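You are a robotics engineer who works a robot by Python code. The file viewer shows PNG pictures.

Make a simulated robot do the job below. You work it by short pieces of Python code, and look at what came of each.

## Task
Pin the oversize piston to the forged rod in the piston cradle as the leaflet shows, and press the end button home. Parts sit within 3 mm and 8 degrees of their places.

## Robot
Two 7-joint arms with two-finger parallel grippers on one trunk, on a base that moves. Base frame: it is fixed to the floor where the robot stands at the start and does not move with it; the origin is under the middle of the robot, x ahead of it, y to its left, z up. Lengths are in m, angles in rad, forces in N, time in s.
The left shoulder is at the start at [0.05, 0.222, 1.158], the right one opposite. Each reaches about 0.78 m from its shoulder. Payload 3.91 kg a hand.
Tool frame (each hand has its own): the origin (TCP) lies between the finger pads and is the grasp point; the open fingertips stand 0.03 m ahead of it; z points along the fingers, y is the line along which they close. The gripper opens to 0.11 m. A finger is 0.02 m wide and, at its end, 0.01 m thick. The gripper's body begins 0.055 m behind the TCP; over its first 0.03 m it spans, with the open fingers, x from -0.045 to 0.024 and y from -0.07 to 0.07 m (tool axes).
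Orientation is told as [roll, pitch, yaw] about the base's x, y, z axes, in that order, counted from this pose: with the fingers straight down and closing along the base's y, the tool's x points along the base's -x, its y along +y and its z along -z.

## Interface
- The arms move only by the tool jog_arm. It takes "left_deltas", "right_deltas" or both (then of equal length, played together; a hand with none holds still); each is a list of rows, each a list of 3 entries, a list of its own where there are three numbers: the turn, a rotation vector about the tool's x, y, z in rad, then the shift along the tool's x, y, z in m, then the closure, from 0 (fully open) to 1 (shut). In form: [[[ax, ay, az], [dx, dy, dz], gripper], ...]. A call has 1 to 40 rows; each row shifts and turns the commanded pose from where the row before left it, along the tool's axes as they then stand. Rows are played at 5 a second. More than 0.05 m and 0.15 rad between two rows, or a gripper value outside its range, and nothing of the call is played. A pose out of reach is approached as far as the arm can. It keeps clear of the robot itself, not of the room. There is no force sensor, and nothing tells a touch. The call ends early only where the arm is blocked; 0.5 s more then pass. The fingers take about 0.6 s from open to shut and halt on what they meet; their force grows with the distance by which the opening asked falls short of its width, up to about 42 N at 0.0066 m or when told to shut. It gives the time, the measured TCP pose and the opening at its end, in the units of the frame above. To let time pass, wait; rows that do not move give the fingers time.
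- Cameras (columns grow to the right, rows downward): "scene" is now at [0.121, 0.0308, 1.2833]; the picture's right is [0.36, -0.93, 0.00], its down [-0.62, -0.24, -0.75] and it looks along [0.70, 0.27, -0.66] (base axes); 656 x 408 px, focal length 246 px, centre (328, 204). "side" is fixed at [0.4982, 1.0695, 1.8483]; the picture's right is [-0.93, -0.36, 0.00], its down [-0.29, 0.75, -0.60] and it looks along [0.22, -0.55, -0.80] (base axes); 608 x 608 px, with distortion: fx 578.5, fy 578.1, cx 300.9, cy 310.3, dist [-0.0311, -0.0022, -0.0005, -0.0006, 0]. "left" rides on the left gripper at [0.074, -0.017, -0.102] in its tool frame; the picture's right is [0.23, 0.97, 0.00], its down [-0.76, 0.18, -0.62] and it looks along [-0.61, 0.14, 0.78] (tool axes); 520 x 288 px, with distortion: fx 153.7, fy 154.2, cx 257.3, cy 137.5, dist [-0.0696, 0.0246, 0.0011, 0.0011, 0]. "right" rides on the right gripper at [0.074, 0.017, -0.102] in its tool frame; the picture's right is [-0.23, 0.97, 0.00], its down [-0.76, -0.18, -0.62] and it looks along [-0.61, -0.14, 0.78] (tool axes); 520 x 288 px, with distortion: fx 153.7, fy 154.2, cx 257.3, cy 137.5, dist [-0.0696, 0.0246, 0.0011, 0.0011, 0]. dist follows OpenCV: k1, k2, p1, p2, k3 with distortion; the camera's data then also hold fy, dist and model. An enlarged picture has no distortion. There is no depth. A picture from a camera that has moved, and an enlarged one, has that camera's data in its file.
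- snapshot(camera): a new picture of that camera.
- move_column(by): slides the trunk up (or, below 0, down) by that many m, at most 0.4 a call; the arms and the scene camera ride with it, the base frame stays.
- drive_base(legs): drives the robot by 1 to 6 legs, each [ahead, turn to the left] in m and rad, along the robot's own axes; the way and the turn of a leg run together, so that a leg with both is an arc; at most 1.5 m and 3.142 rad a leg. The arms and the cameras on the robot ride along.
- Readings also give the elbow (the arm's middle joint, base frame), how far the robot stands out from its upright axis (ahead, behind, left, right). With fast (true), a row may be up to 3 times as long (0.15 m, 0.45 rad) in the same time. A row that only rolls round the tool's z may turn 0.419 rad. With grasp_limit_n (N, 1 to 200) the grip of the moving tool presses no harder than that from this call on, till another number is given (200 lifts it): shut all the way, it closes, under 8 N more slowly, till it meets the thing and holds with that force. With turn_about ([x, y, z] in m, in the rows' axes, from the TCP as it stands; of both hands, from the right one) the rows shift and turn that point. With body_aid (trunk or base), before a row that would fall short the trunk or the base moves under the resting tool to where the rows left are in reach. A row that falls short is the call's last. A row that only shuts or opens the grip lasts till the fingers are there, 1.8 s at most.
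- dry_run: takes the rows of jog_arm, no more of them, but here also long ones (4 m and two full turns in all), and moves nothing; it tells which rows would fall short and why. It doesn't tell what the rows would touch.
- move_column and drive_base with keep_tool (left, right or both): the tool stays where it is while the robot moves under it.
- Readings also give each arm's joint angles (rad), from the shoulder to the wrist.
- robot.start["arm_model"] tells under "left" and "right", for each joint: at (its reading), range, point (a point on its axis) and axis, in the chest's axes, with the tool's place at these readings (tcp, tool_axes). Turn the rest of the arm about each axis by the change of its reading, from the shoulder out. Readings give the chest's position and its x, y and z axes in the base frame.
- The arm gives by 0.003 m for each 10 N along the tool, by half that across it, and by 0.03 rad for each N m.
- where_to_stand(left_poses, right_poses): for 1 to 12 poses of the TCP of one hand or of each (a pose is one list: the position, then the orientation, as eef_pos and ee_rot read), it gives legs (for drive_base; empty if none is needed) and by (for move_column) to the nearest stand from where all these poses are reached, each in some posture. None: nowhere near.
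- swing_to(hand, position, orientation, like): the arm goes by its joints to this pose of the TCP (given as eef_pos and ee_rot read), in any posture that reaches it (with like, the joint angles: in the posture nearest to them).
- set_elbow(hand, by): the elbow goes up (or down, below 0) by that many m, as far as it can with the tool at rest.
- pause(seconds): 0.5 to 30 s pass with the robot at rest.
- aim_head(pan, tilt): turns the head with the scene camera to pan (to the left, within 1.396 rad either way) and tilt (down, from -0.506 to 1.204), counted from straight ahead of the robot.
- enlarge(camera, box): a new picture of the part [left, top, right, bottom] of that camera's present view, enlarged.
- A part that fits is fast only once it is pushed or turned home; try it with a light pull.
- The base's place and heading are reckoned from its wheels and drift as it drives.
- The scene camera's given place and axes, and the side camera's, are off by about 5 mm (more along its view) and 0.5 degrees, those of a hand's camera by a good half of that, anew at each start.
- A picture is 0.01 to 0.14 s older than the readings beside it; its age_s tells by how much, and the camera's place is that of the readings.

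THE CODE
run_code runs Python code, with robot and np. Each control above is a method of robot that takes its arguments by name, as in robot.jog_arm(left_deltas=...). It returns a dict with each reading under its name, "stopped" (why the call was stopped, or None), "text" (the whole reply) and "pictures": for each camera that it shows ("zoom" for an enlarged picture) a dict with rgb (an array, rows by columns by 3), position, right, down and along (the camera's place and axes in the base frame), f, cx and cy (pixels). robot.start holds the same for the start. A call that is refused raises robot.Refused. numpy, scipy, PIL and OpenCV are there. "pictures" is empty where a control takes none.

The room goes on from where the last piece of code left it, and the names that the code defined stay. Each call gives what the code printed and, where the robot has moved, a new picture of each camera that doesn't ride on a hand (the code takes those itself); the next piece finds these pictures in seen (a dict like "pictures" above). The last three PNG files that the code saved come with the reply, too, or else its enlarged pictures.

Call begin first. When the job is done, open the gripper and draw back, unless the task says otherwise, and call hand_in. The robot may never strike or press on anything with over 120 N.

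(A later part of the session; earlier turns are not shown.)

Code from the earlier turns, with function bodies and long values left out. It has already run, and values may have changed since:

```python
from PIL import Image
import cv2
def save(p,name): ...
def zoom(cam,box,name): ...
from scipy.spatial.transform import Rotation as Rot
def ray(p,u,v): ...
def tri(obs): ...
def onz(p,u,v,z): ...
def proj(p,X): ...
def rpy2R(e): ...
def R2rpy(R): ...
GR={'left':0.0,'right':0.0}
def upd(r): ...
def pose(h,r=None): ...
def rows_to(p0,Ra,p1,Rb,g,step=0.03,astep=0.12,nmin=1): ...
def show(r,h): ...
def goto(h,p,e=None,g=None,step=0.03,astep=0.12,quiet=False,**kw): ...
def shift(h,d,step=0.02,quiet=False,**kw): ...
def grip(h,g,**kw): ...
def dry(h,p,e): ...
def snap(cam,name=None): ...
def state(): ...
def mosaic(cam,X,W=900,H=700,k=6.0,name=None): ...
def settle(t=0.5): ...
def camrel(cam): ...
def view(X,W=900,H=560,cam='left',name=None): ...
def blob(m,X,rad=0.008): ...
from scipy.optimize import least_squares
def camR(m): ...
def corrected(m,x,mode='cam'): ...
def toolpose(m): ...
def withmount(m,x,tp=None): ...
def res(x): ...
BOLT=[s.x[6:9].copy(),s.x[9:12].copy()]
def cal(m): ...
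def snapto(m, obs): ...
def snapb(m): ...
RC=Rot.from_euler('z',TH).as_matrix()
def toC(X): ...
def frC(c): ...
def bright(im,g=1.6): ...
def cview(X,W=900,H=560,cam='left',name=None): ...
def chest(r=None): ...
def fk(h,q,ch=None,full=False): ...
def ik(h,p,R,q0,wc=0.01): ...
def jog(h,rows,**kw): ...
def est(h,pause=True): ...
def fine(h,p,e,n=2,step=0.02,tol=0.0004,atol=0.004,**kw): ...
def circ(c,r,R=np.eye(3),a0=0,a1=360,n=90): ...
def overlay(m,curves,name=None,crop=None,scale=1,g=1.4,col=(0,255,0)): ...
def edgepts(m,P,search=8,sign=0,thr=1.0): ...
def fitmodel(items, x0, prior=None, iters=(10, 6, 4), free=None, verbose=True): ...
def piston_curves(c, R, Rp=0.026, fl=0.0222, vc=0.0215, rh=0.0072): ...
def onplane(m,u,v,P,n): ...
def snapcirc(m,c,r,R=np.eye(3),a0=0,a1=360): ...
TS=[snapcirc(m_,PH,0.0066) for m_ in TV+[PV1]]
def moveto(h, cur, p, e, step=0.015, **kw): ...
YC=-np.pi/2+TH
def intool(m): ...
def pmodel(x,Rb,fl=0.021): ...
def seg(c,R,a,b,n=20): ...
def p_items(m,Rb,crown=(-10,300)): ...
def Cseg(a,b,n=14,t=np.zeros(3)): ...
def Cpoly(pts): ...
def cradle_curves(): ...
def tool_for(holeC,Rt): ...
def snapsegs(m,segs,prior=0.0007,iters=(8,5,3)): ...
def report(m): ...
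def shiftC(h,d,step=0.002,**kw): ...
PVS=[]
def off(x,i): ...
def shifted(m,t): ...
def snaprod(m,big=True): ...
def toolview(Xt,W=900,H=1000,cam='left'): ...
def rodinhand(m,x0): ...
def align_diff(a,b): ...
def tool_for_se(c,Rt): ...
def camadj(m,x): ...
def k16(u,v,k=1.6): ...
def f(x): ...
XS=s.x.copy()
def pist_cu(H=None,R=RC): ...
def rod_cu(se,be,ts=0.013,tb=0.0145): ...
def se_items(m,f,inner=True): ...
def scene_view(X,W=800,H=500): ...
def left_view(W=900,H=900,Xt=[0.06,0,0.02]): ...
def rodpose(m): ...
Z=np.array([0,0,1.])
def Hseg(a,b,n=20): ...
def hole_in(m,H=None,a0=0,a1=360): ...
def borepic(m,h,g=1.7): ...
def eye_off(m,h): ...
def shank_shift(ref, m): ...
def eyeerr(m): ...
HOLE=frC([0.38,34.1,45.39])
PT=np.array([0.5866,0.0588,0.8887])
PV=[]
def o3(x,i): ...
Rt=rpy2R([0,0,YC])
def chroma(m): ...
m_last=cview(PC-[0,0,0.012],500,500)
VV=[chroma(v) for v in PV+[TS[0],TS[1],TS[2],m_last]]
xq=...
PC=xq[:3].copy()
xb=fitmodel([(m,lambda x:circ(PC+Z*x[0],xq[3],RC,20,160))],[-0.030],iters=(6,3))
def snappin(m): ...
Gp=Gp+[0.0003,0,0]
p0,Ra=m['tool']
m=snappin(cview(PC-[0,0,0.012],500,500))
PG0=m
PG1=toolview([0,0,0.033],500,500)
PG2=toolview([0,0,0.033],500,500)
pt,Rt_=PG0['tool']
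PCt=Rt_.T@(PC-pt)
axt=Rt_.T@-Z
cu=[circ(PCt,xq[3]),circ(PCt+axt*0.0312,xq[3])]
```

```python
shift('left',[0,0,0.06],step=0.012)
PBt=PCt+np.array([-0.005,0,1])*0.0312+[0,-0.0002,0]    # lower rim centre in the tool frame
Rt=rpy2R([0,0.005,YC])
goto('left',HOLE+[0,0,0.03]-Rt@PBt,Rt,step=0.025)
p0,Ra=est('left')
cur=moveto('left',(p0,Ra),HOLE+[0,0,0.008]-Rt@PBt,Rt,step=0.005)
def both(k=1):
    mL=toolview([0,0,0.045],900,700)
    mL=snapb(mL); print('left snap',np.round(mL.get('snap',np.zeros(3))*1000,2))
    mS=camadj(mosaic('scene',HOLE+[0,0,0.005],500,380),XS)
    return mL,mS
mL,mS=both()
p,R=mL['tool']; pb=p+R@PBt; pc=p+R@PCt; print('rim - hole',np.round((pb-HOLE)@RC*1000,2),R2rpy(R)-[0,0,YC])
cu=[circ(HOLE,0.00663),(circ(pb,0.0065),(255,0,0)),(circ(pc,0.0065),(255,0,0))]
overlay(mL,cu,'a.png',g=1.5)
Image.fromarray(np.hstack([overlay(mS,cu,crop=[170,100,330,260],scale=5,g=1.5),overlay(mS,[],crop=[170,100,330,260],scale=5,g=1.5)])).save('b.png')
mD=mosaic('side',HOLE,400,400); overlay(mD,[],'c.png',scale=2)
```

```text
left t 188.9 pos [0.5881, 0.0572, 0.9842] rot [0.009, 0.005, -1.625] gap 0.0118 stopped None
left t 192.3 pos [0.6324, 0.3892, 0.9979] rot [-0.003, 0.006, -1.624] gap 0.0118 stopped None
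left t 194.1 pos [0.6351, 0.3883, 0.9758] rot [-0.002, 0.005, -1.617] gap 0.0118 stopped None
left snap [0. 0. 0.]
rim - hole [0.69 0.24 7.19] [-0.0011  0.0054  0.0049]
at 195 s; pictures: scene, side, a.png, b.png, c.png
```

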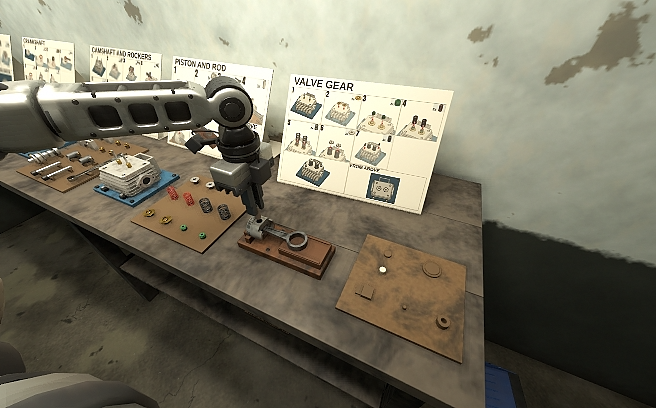

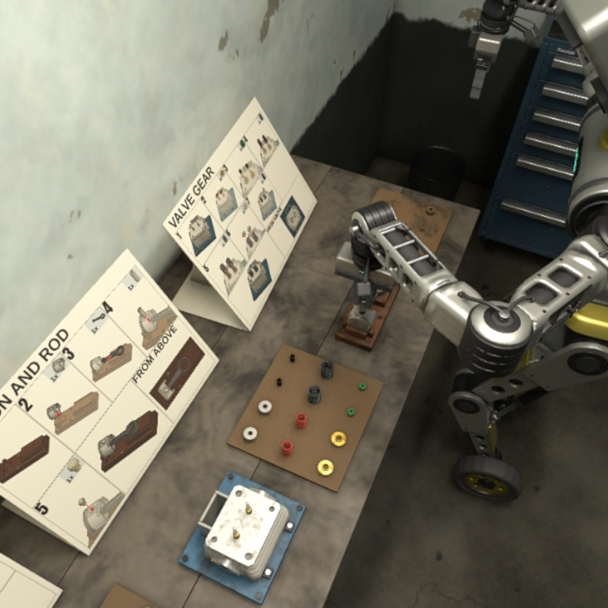

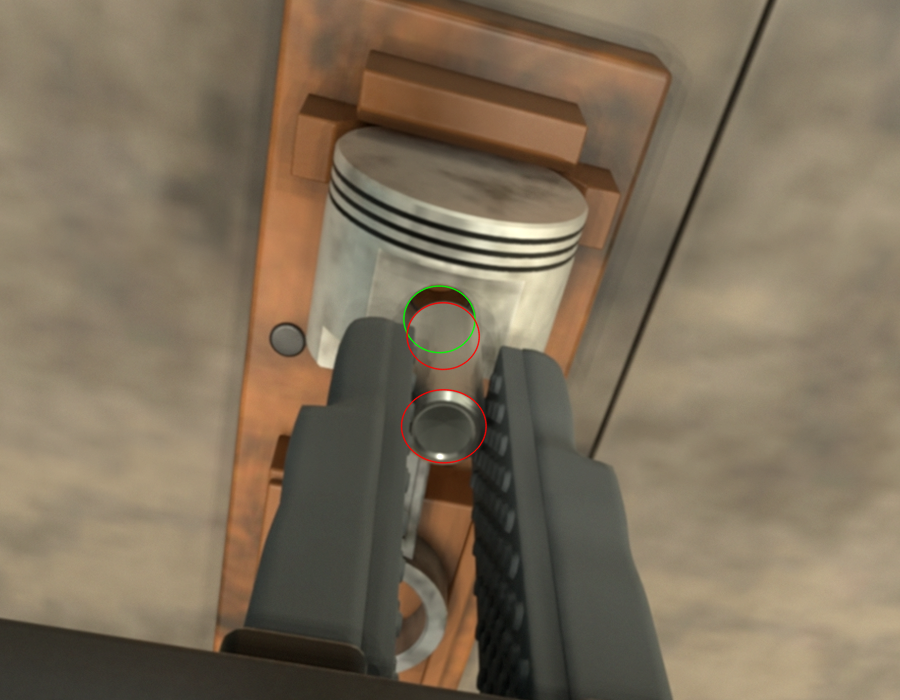

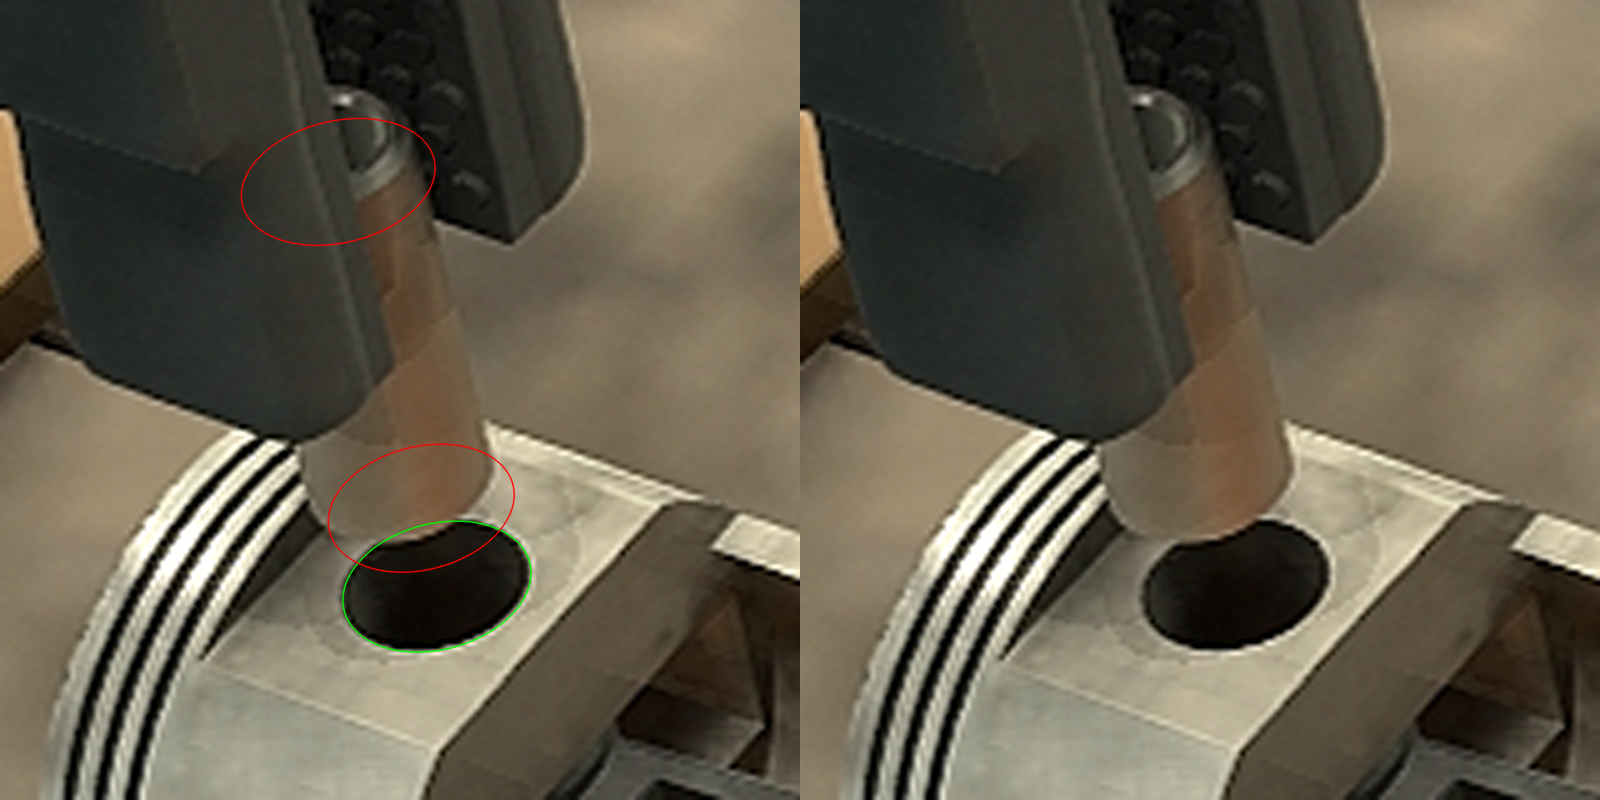

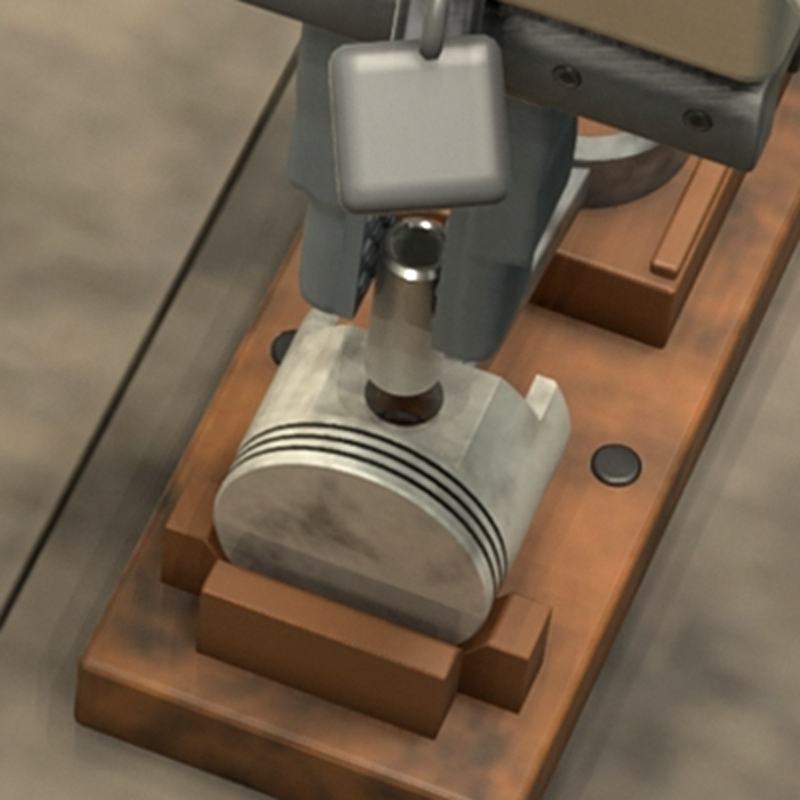

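```python
def snap_piston_left(m):
    Rv=RC[:,[0,2,1]]
    it=[(m,lambda x:circ(HOLE+x,0.00663,RC,25,150,50)),(m,lambda x:circ(HOLE+x+RC@[0,0.0209,-0.0209],0.0242,Rv,10,170)),
        (m,lambda x:Cseg([-20,66.5,17.7],[20,66.5,17.7],14,x))]
    x=fitmodel(it,[0,0,0],prior=[0.0002]*3,iters=(10,6,3),verbose=False); print('left snap',np.round(-x*1000,2)); return shifted(m,x)
# side camera: register once by picked points
def k2(u,v): return k16(u,v,2)
pts=[(BOLT[1],k2(616,464)),(frC([21.9,66.5,17.7]),k2(201,594)),(frC([-21.9,66.5,17.7]),k2(449,677)),(frC([-21.9,60.2,17.7]),k2(461,647)),(frC([-32.7,55.6,15.8]),k2(528,651)),(frC([-28.5,-27.5,-1]),k2(665,346))]
def f(x):
    o=camadj(mD,x); return np.r_[np.concatenate([proj(o,X)[0]-uv for X,uv in pts])/1.0,x[:3]/0.006,x[3:]/0.01]
s=least_squares(f,np.zeros(6),x_scale=0.001); print(s.x,np.round(s.fun,1)); XD=s.x.copy()
def snaphole(m,a0,a1):
    x=fitmodel([(m,lambda x:circ(HOLE+x,0.00663,RC,a0,a1,60))],[0,0,0],prior=[0.0001]*3,iters=(4,3,2),verbose=False); return shifted(m,x)
def pinfit(mL,mS,mD,d0,r=0.0065):
    it=[(mL,lambda x:circ(HOLE+RC@x,r,RC,35,145,50)),(mS,lambda x:circ(HOLE+RC@x,r,RC,150,310,50)),(mD,lambda x:circ(HOLE+RC@x,r,RC,30,170,50))]
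    x=fitmodel(it,d0,prior=[0.003]*3,iters=(4,3,2))
    cu=[circ(HOLE,0.00663),(circ(HOLE+RC@x,r),(255,0,0))]; ims=[]
    for m in (mL,mS,mD):
        c=proj(m,HOLE+RC@x/2)[0]; w=m['f']*0.014/((HOLE-m['position'])@m['along']); cr=[c[0]-w,c[1]-w,c[0]+w,c[1]+w]; sc=250/w
        ims.append(np.vstack([cv2.resize(overlay(m,k,crop=cr,scale=sc,g=1.7),(500,500)) for k in (cu,[])]))
    Image.fromarray(np.hstack(ims)).save('a.png')
    return x
mL=snap_piston_left(mL); p,R=mL['tool']; d0=(p+R@PBt-HOLE)@RC; print('by hand cam',d0*1000)
mS=snaphole(mS,140,330); mD=snaphole(camadj(mD,XD),20,180)
d=pinfit(mL,mS,mD,[0,0.0018,0.0085])
```

```text
[-0.0068  0.0021 -0.0024 -0.0008 -0.0077 -0.0004] [ 0.7 -1.5  0.9 -2.2 -0.7  0.1 -0.1  0.9  1.1  2.6 -2.  -0.  -1.1  0.4
 -0.4 -0.1 -0.8 -0. ]
left snap [ 0.05 -0.31 -0.09]
by hand cam [ 0.7572 -0.0644  7.1028]
fit [0.54 1.26 9.62] med px 0.18 n 148
at 195 s; pictures: a.png
```

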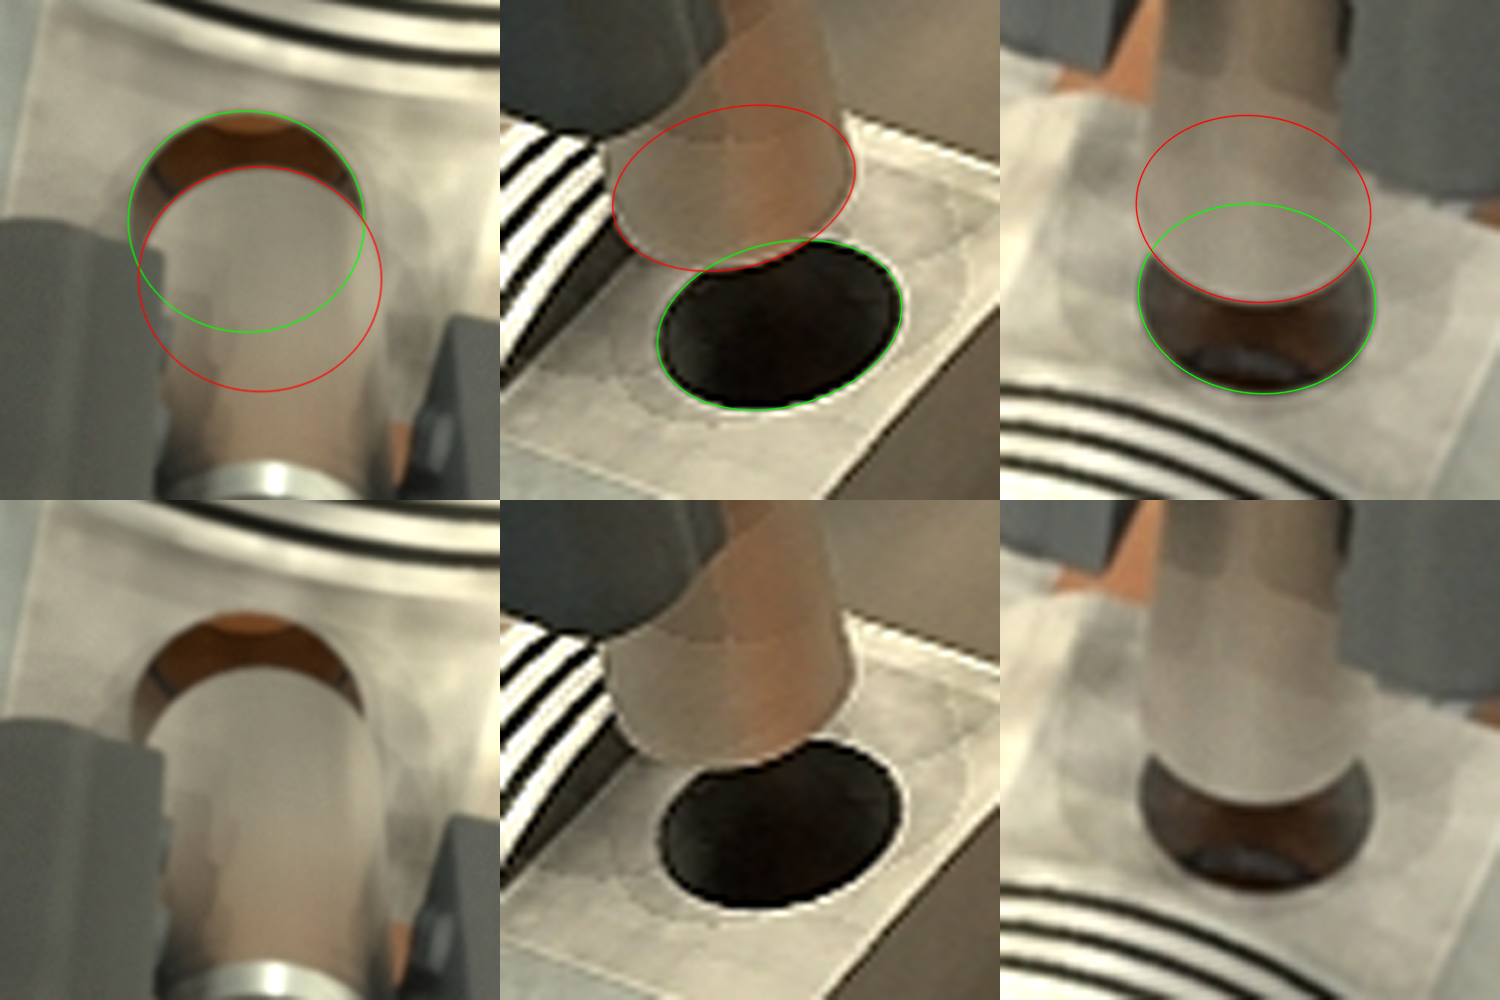

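```python
def cyl_sil(m,a,b,r,side,t0=0.1,t1=0.6,n=20):
    axs=(b-a)/np.linalg.norm(b-a); P=a+np.outer(np.linspace(t0,t1,n),b-a)
    w=m['position']-P; w-=np.outer(w@axs,axs); D=np.linalg.norm(w,axis=1)[:,None]; w/=D
    s=np.cross(axs,w)*side; return P+r*(w*r/D+s*np.sqrt(1-(r/D)**2))
a=HOLE+RC@d
def top(x): return a+RC@np.array([x[0],x[1],x[2]])
x=fitmodel([(chroma(mL),lambda x:circ(top(x),0.0065,RC,40,140,40)),(mS,lambda x:cyl_sil(mS,a,top(x),0.0065,1,0.15,0.8)),(mD,lambda x:circ(top(x),0.0065,RC,40,170,40))],[0,0,0.0312],prior=[0.002]*3,iters=(4,3,2))
cu=[(circ(a,0.0065),(255,0,0)),(circ(top(x),0.0065),(255,0,0))]
p,R=mL['tool']; tips=[p+np.array([[0.0098,s*0.0069,0.0294],[-0.0098,s*0.0069,0.0294]])@R.T for s in(-1,1)]
ims=[]
for m in (mL,mS,mD):
    c=proj(m,(a+top(x))/2)[0]; w=m['f']*0.025/((HOLE-m['position'])@m['along']); cr=[c[0]-w*0.75,c[1]-w,c[0]+w*0.75,c[1]+w]
    ims.append(cv2.resize(overlay(m,cu+tips+[cyl_sil(m,a,top(x),0.0065,s,0,1) for s in(-1,1)],crop=cr,scale=360/w,g=1.9),(540,720)))
Image.fromarray(np.hstack(ims)).save('a.png')
```

```text
fit [ 0.12 -0.02 31.23] med px 0.23 n 92
at 195 s; pictures: a.png
```

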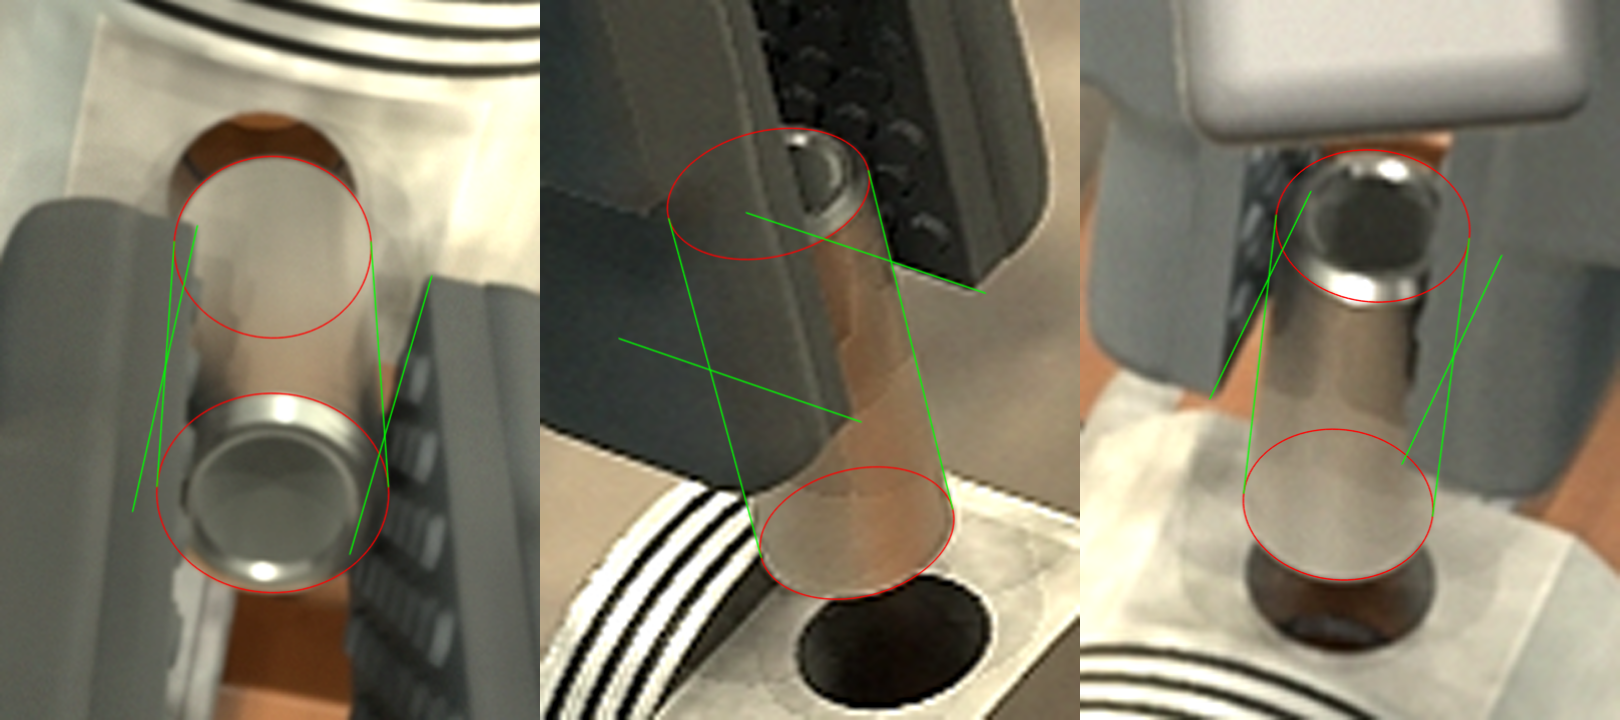

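```python
def pinlook(d0):
    mL=toolview([0,0,0.045],500,560)
    mS=camadj(mosaic('scene',HOLE+[0,0,0.005],500,380),XS); mD=camadj(mosaic('side',HOLE,400,400),XD)
    mL=snap_piston_left(mL); mS=snaphole(mS,150,310); mD=snaphole(mD,30,170)
    print('rpy',R2rpy(mL['tool'][1])-[0,0,YC])
    return mL,mS,mD
p,R=mL['tool']; PBt=R.T@(HOLE+RC@d-p); print(PBt)
shiftC('left',[-0.54,-1.26,-6.3],step=0.002)
mL,mS,mD=pinlook(None); p,R=mL['tool']; d0=(p+R@PBt-HOLE)@RC; print('by hand cam',d0*1000)
d=pinfit(mL,mS,mD,d0)
```

```text
[-0.0002 -0.0003  0.0494]
left t 195.7 pos [0.6345, 0.3858, 0.9711] rot [0.0, 0.005, -1.617] gap 0.0118 stopped None
left snap [ 0.65  0.22 -1.33]
rpy [-0.0015  0.0046  0.0054]
by hand cam [ 0.2212 -0.0457  3.588 ]
fit [0.26 0.14 3.98] med px 0.13 n 150
at 196 s; pictures: scene, side, a.png
```

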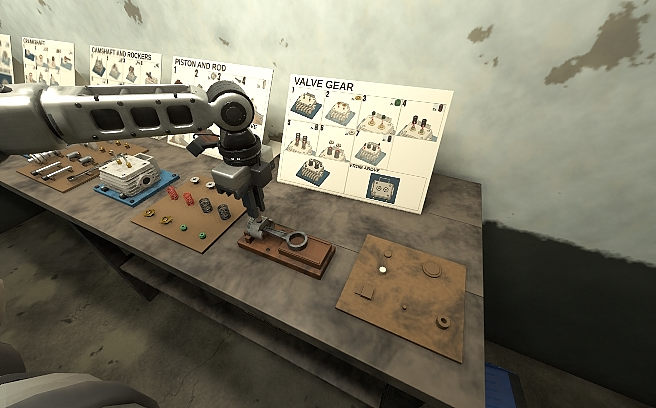

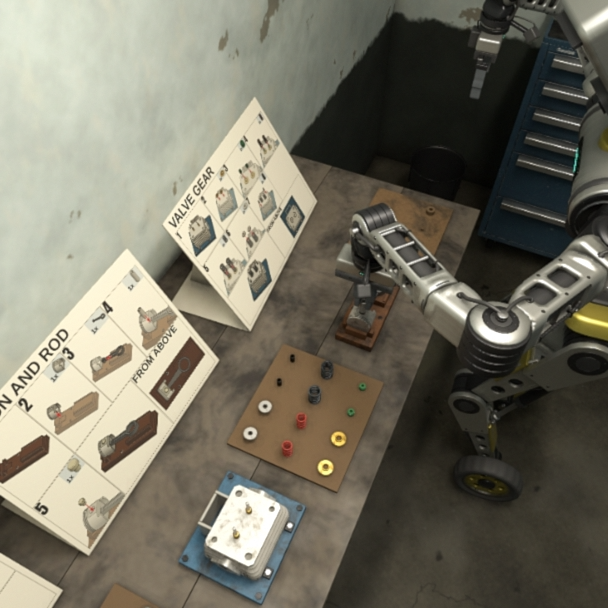

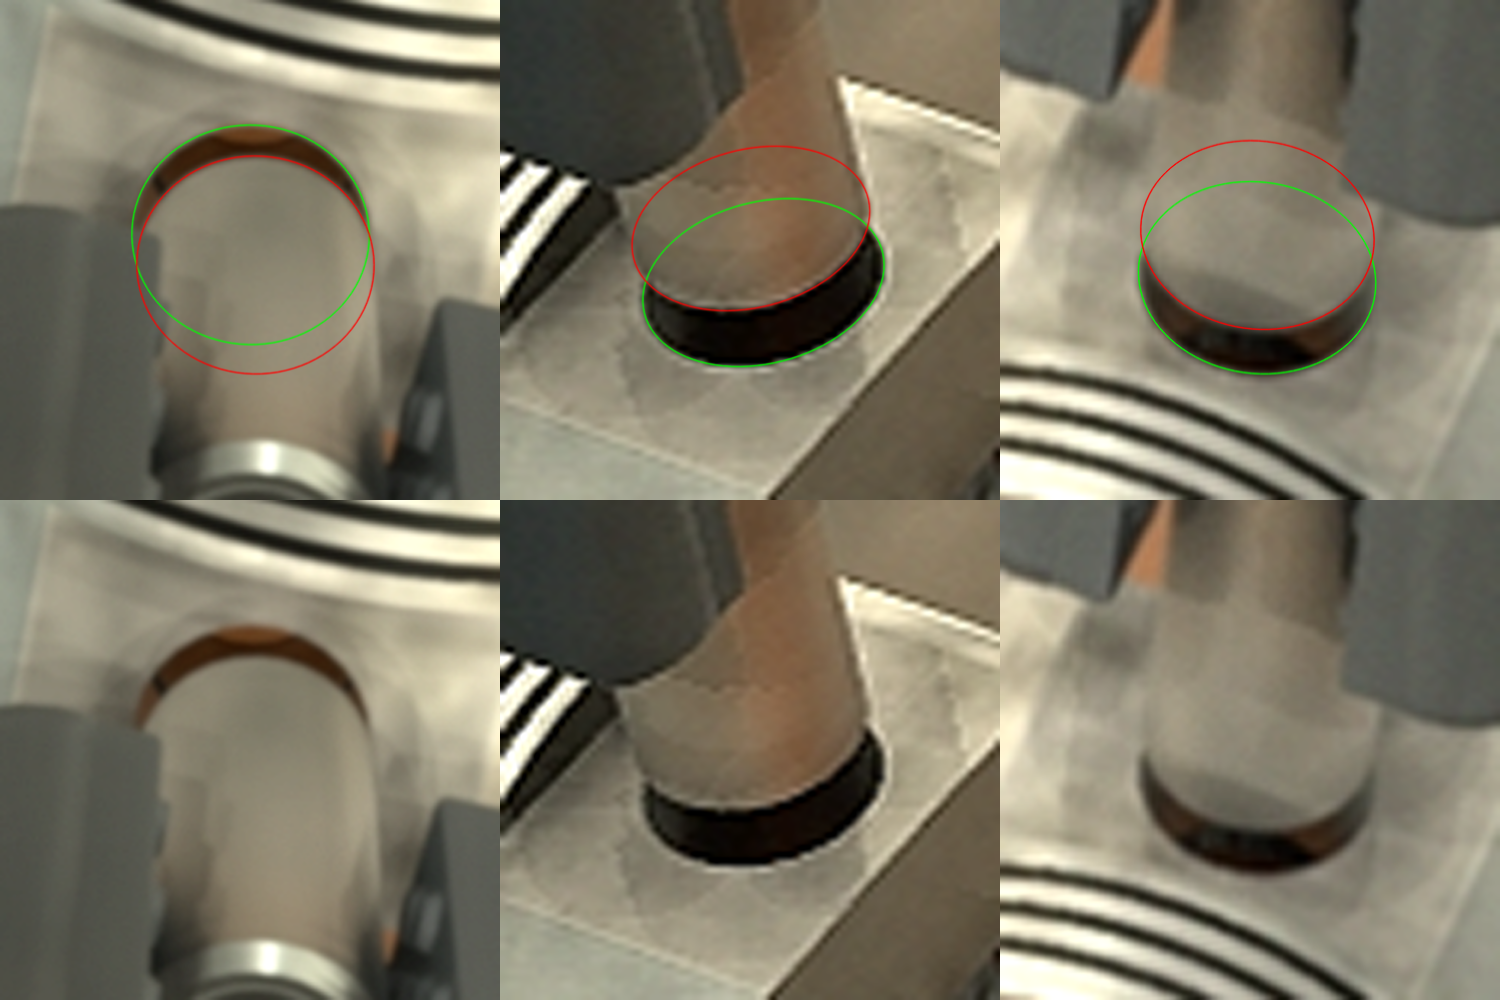

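```python
def pintop(mL,mS,mD,t0,show_=True):
    T=lambda x:HOLE+RC@x
    it=[(chroma(mL),lambda x:circ(T(x),0.0065,RC,45,135,40)),(mS,lambda x:cyl_sil(mS,T(x)-Z*0.03,T(x),0.0065,1,0.55,0.8)),(chroma(mS),lambda x:circ(T(x),0.0065,RC,235,300,30)),(mD,lambda x:circ(T(x),0.0065,RC,40,150,40))]
    x=fitmodel(it,t0,prior=[0.002]*3,iters=(4,3,2))
    cu=[circ(HOLE,0.00663),(circ(T(x),0.0065),(255,0,0))]; ims=[]
    for m in (mL,mS,mD):
        c=proj(m,HOLE+RC@x/2)[0]; w=m['f']*0.028/((HOLE-m['position'])@m['along']); cr=[c[0]-w*0.75,c[1]-w,c[0]+w*0.75,c[1]+w]
        ims.append(cv2.resize(overlay(m,cu,crop=cr,scale=330/w,g=1.9),(495,660)))
    Image.fromarray(np.hstack(ims)).save('a.png')
    return x
shiftC('left',[-0.25,-0.1,-2.5],step=0.001)
mL,mS,mD=pinlook(None); p,R=mL['tool']; d0=(p+R@PBt-HOLE)@RC; print('by hand cam',d0*1000)
t=pintop(mL,mS,mD,d0+[0,0,0.0312])
if np.hypot(*t[:2])<0.0007:
    shiftC('left',[-500*t[0],-500*t[1],-4],step=0.001)
    mL,mS,mD=pinlook(None); p,R=mL['tool']; d0=(p+R@PBt-HOLE)@RC; print('by hand cam',d0*1000)
    t=pintop(mL,mS,mD,d0+[0,0,0.0312])
```

```text
left t 197.0 pos [0.6337, 0.3857, 0.9685] rot [0.0, 0.005, -1.617] gap 0.0118 stopped None
left snap [ 0.37 -0.85 -0.47]
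rpy [-0.0013  0.005   0.0052]
by hand cam [-0.6311 -0.2501  1.9158]
fit [-0.55 -0.21 33.22] med px 0.23 n 127
left t 198.8 pos [0.6347, 0.3838, 0.9636] rot [-0.002, 0.005, -1.617] gap 0.0118 stopped None
left snap [ 0.42  0.93 -1.99]
rpy [-0.0016  0.0051  0.0052]
by hand cam [ 0.1925 -0.7674 -3.4111]
fit [ 0.19 -0.08 29.24] med px 0.22 n 127
at 199 s; pictures: scene, side, a.png
```

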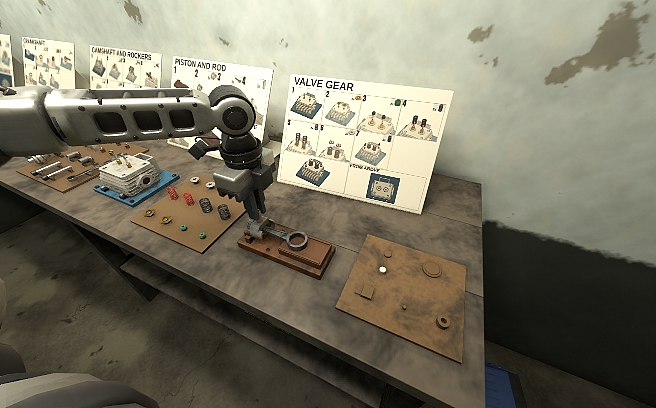

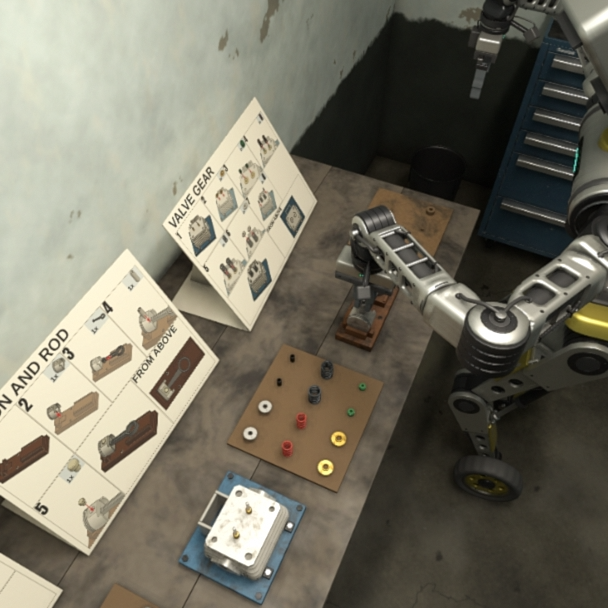

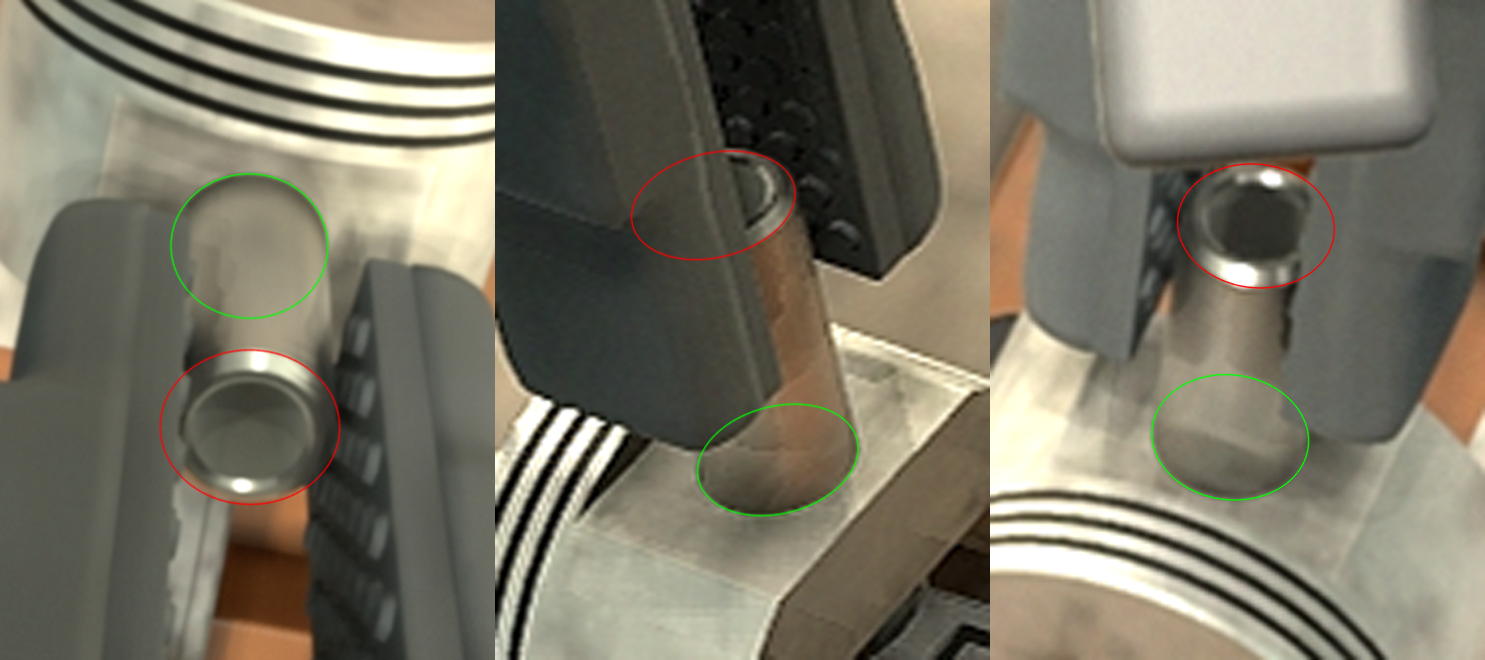

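```python
for dz in (-5,-5,-3.5):
    want=t+[0,0,dz/1000]
    shiftC('left',[0,0,dz],step=0.0012)
    mL=snap_piston_left(toolview([0,0,0.045],500,560))
    mS=camadj(mosaic('scene',HOLE+[0,0,0.005],500,380),XS); mD=camadj(mosaic('side',HOLE,400,400),XD)
    mD=shifted(mD,np.zeros(3))
    t=pintop(mL,mS,mD,want); print('short by mm',round((t[2]-want[2])*1000,2),'rpy',R2rpy(mL['tool'][1])-[0,0,YC])
    if t[2]-want[2]>0.0012: break
```

```text
left t 200.7 pos [0.6349, 0.3855, 0.9597] rot [-0.002, 0.005, -1.617] gap 0.0118 stopped None
left snap [-0.45 -0.4  -0.62]
fit [ 0.31 -0.15 23.6 ] med px 0.27 n 128
short by mm -0.64 rpy [-0.0015  0.0058  0.0056]
left t 202.5 pos [0.6345, 0.3856, 0.9537] rot [-0.002, 0.005, -1.617] gap 0.0118 stopped None
left snap [ 0.27  0.38 -0.87]
fit [ 0.13 -0.14 18.51] med px 0.27 n 123
short by mm -0.09 rpy [-0.0021  0.005   0.0058]
left t 203.7 pos [0.6352, 0.3869, 0.9508] rot [-0.004, 0.005, -1.617] gap 0.0118 stopped None
left snap [-1.   -1.05 -0.48]
fit [ 0.37  0.13 16.15] med px 0.26 n 124
short by mm 1.14 rpy [-0.0031  0.0043  0.0052]
at 204 s; pictures: scene, side, a.png
```

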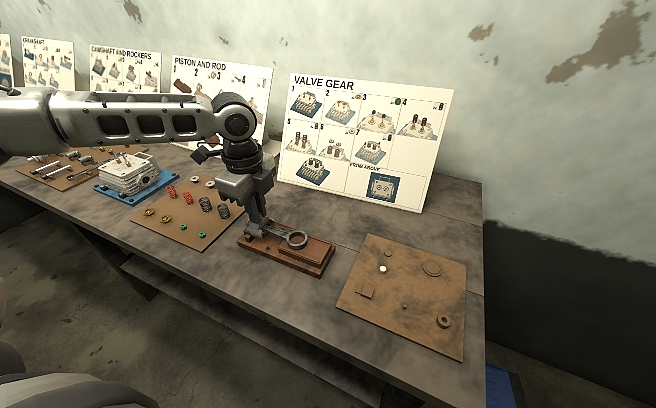

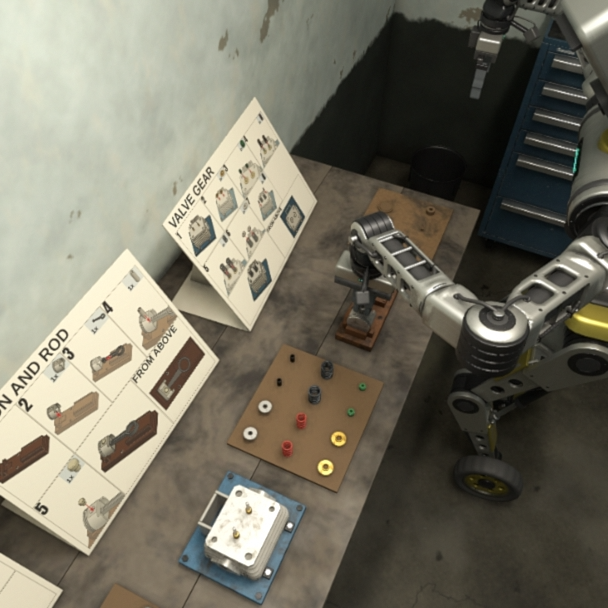

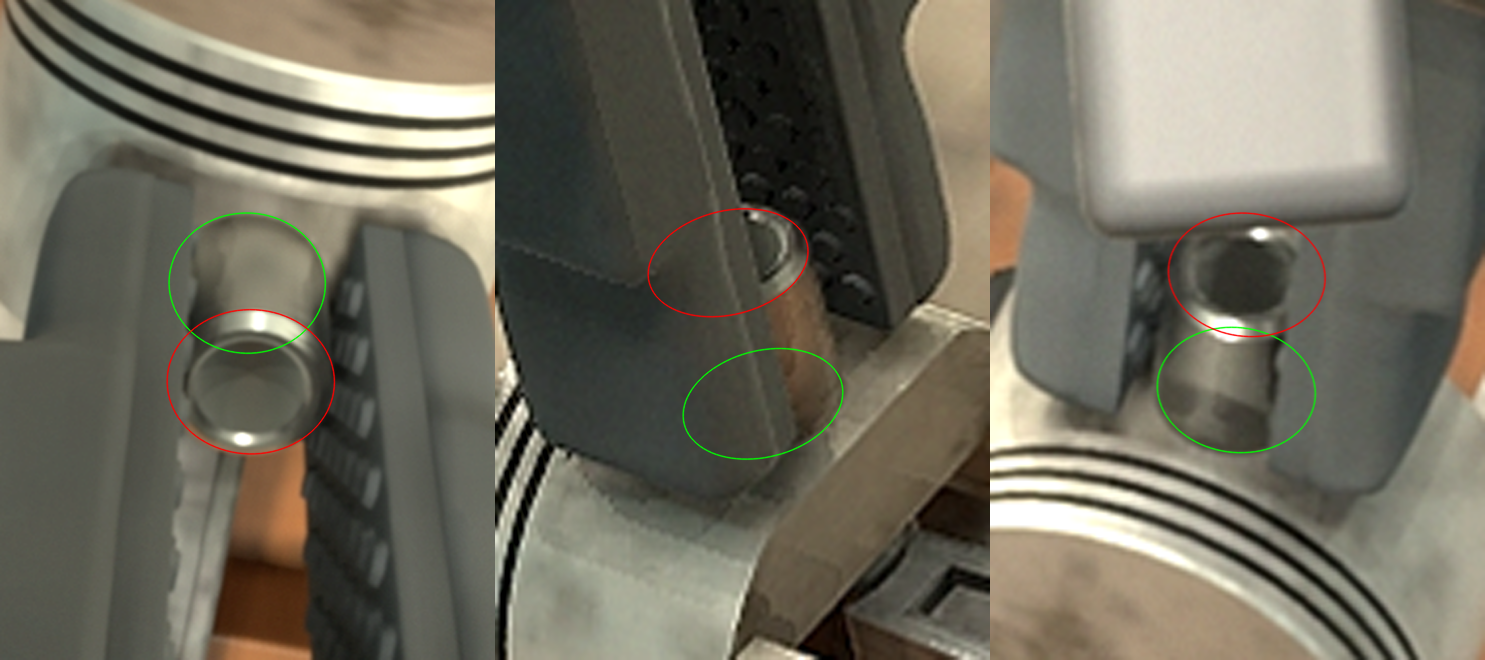

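```python
grip('left',0.80); settle(1.0)
shift('left',[0,0,0.022],step=0.005)
mL=toolview([0,0,0.055],700,600)
mS=camadj(mosaic('scene',HOLE+[0,-0.02,-0.005],600,400),XS); mD=camadj(mosaic('side',HOLE,400,400),XD)
overlay(mL,[],'a.png',g=1.6,scale=1.3); overlay(mS,[],'b.png',g=1.6,scale=2); overlay(mD,[],'c.png',g=1.4,scale=2)
```

```text
left t 204.8 pos [0.636, 0.3872, 0.9493] rot [-0.004, 0.005, -1.617] gap 0.0219 stopped None
left t 207.2 pos [0.6341, 0.3872, 0.972] rot [-0.004, 0.005, -1.617] gap 0.0219 stopped None
at 208 s; pictures: scene, side, a.png, b.png, c.png
```

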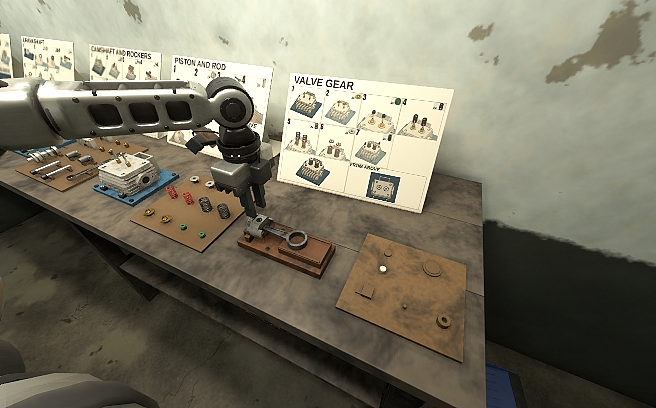

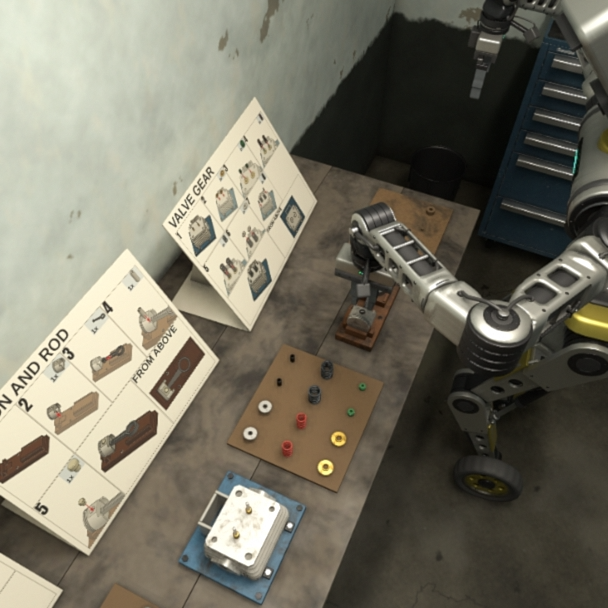

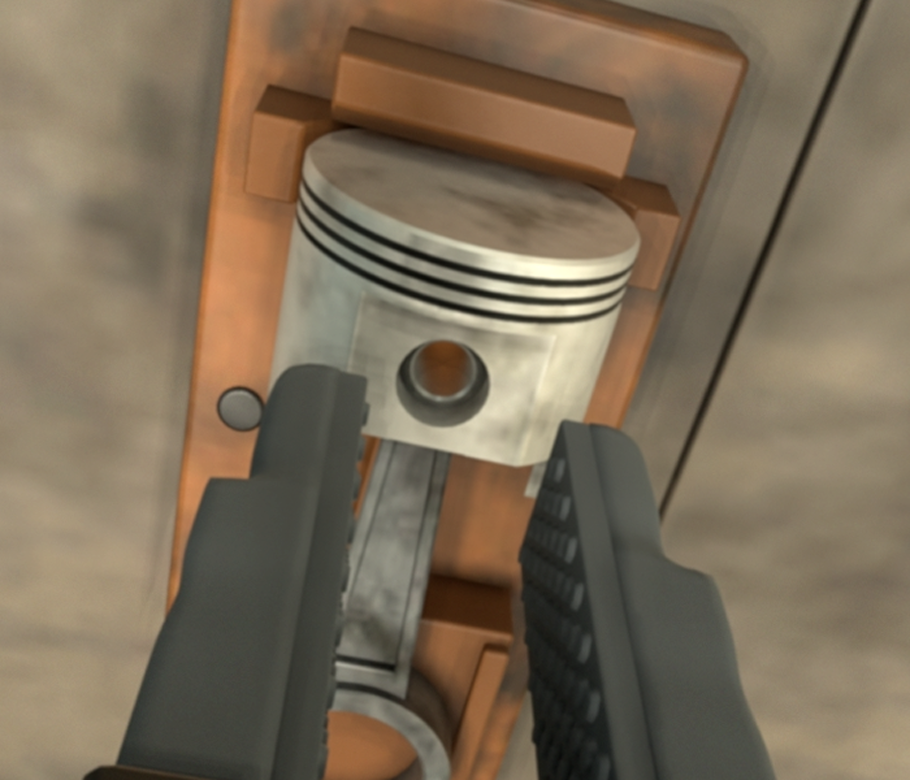

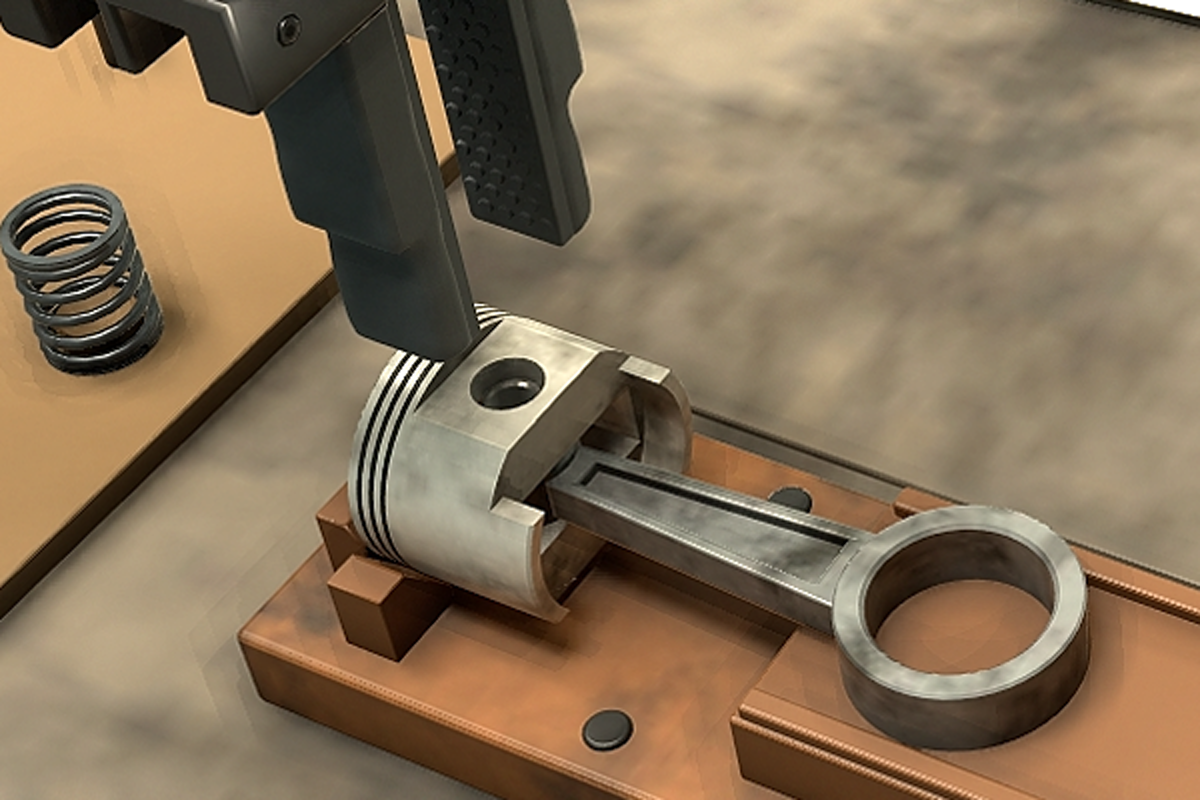

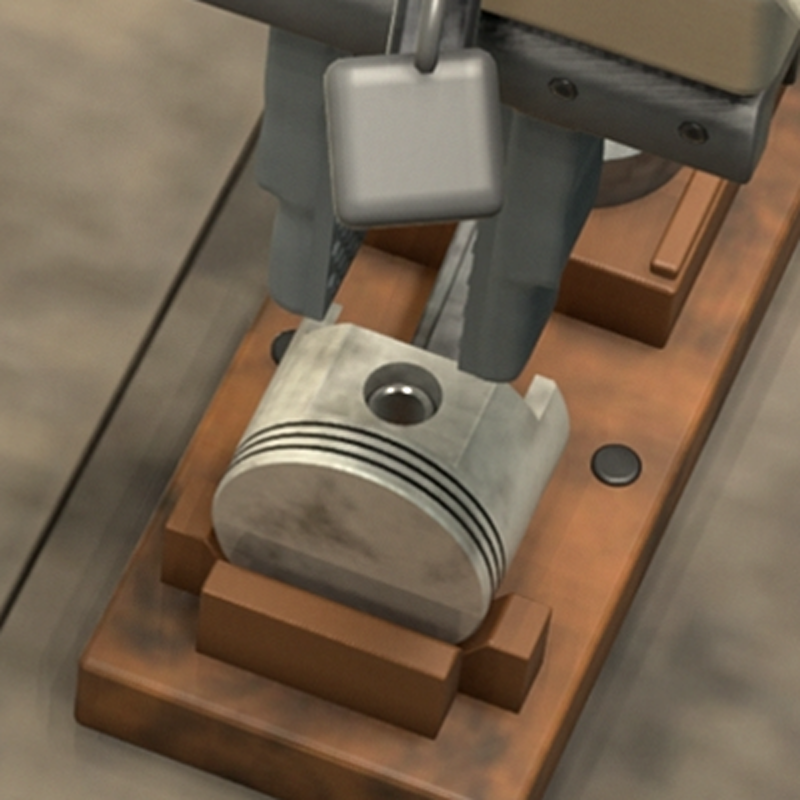

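```python
mLs=snap_piston_left(mL); h=hole_in(mLs)
zs=(-0.0045,)
c=proj(mLs,h)[0]
x=fitmodel([(mLs,lambda x:circ(h+Z*x[0],x[1],RC,190,350))],[-0.0043,0.0044],prior=[0.002,0.0003],iters=(3,2))
a=overlay(mLs,[circ(h,0.00663),(circ(h+Z*x[0],x[1]),(255,0,0)),(circ(h+Z*-0.0055,0.0065),(0,100,255))],crop=[c[0]-60,c[1]-60,c[0]+60,c[1]+60],scale=6,g=2.2)
# the floor as seen before the pin went in
mo=PVS[0]; c=proj(mo,HOLE)[0]
b=overlay(mo,[circ(HOLE,0.00663),circ(HOLE-Z*0.0284,0.00663),(circ(HOLE-Z*0.038,0.00663),(255,0,0))],crop=[c[0]-60,c[1]-60,c[0]+60,c[1]+60],scale=6,g=2.0)
Image.fromarray(np.hstack([a,b])).save('a.png')
shift('left',[0,0,0.02])
BT=np.array([0.6449,0.1122,0.8690])
BV=[]
GR['left']=0.55
goto('left',BT+[0.0,0,0.10],[0,0,0]); 
goto('left',BT+[0.0,0,0.052],[0,0,0]); BV.append(cview(BT,400,400))
goto('left',BT+[-0.015,0,0.055],[0,-0.55,0]); BV.append(cview(BT,400,400))
goto('left',BT+[0.0,0,0.052],[0,0,np.pi/2-0.1]); BV.append(cview(BT,400,400))
goto('left',BT+[0.0,0,0.052],[0,0,0]);
goto('left',BT+[0.0,0,0.052],[0,0,YC]); BV.append(cview(BT,400,400))
Image.fromarray(np.hstack([overlay(m,[],crop=[120,100,280,280],scale=2.5,g=1.0) for m in BV])).save('b.png')
```

```text
left snap [ 0.73 -0.46 -0.47]
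piston hole [ 0.39 34.03 45.39]
fit [-4.51  4.81] med px 0.09 n 90
left t 208.6 pos [0.6347, 0.3866, 0.9921] rot [-0.004, 0.003, -1.617] gap 0.0219 stopped None
left t 211.8 pos [0.6445, 0.1113, 0.9699] rot [0.004, 0.003, 0.0] gap 0.0501 stopped None
left t 212.6 pos [0.646, 0.1122, 0.9189] rot [0.0, 0.002, 0.0] gap 0.0501 stopped None
left t 214.6 pos [0.6295, 0.1113, 0.9235] rot [-0.001, -0.553, -0.002] gap 0.0501 stopped None
left t 218.1 pos [0.645, 0.1137, 0.9216] rot [-0.001, -0.001, 1.476] gap 0.0501 stopped None
left t 221.6 pos [0.6429, 0.1117, 0.9208] rot [-0.001, 0.0, -0.003] gap 0.0501 stopped None
left t 224.7 pos [0.6463, 0.1126, 0.9214] rot [-0.002, -0.009, -1.627] gap 0.0501 stopped None
at 225 s; pictures: scene, side, a.png, b.png
```

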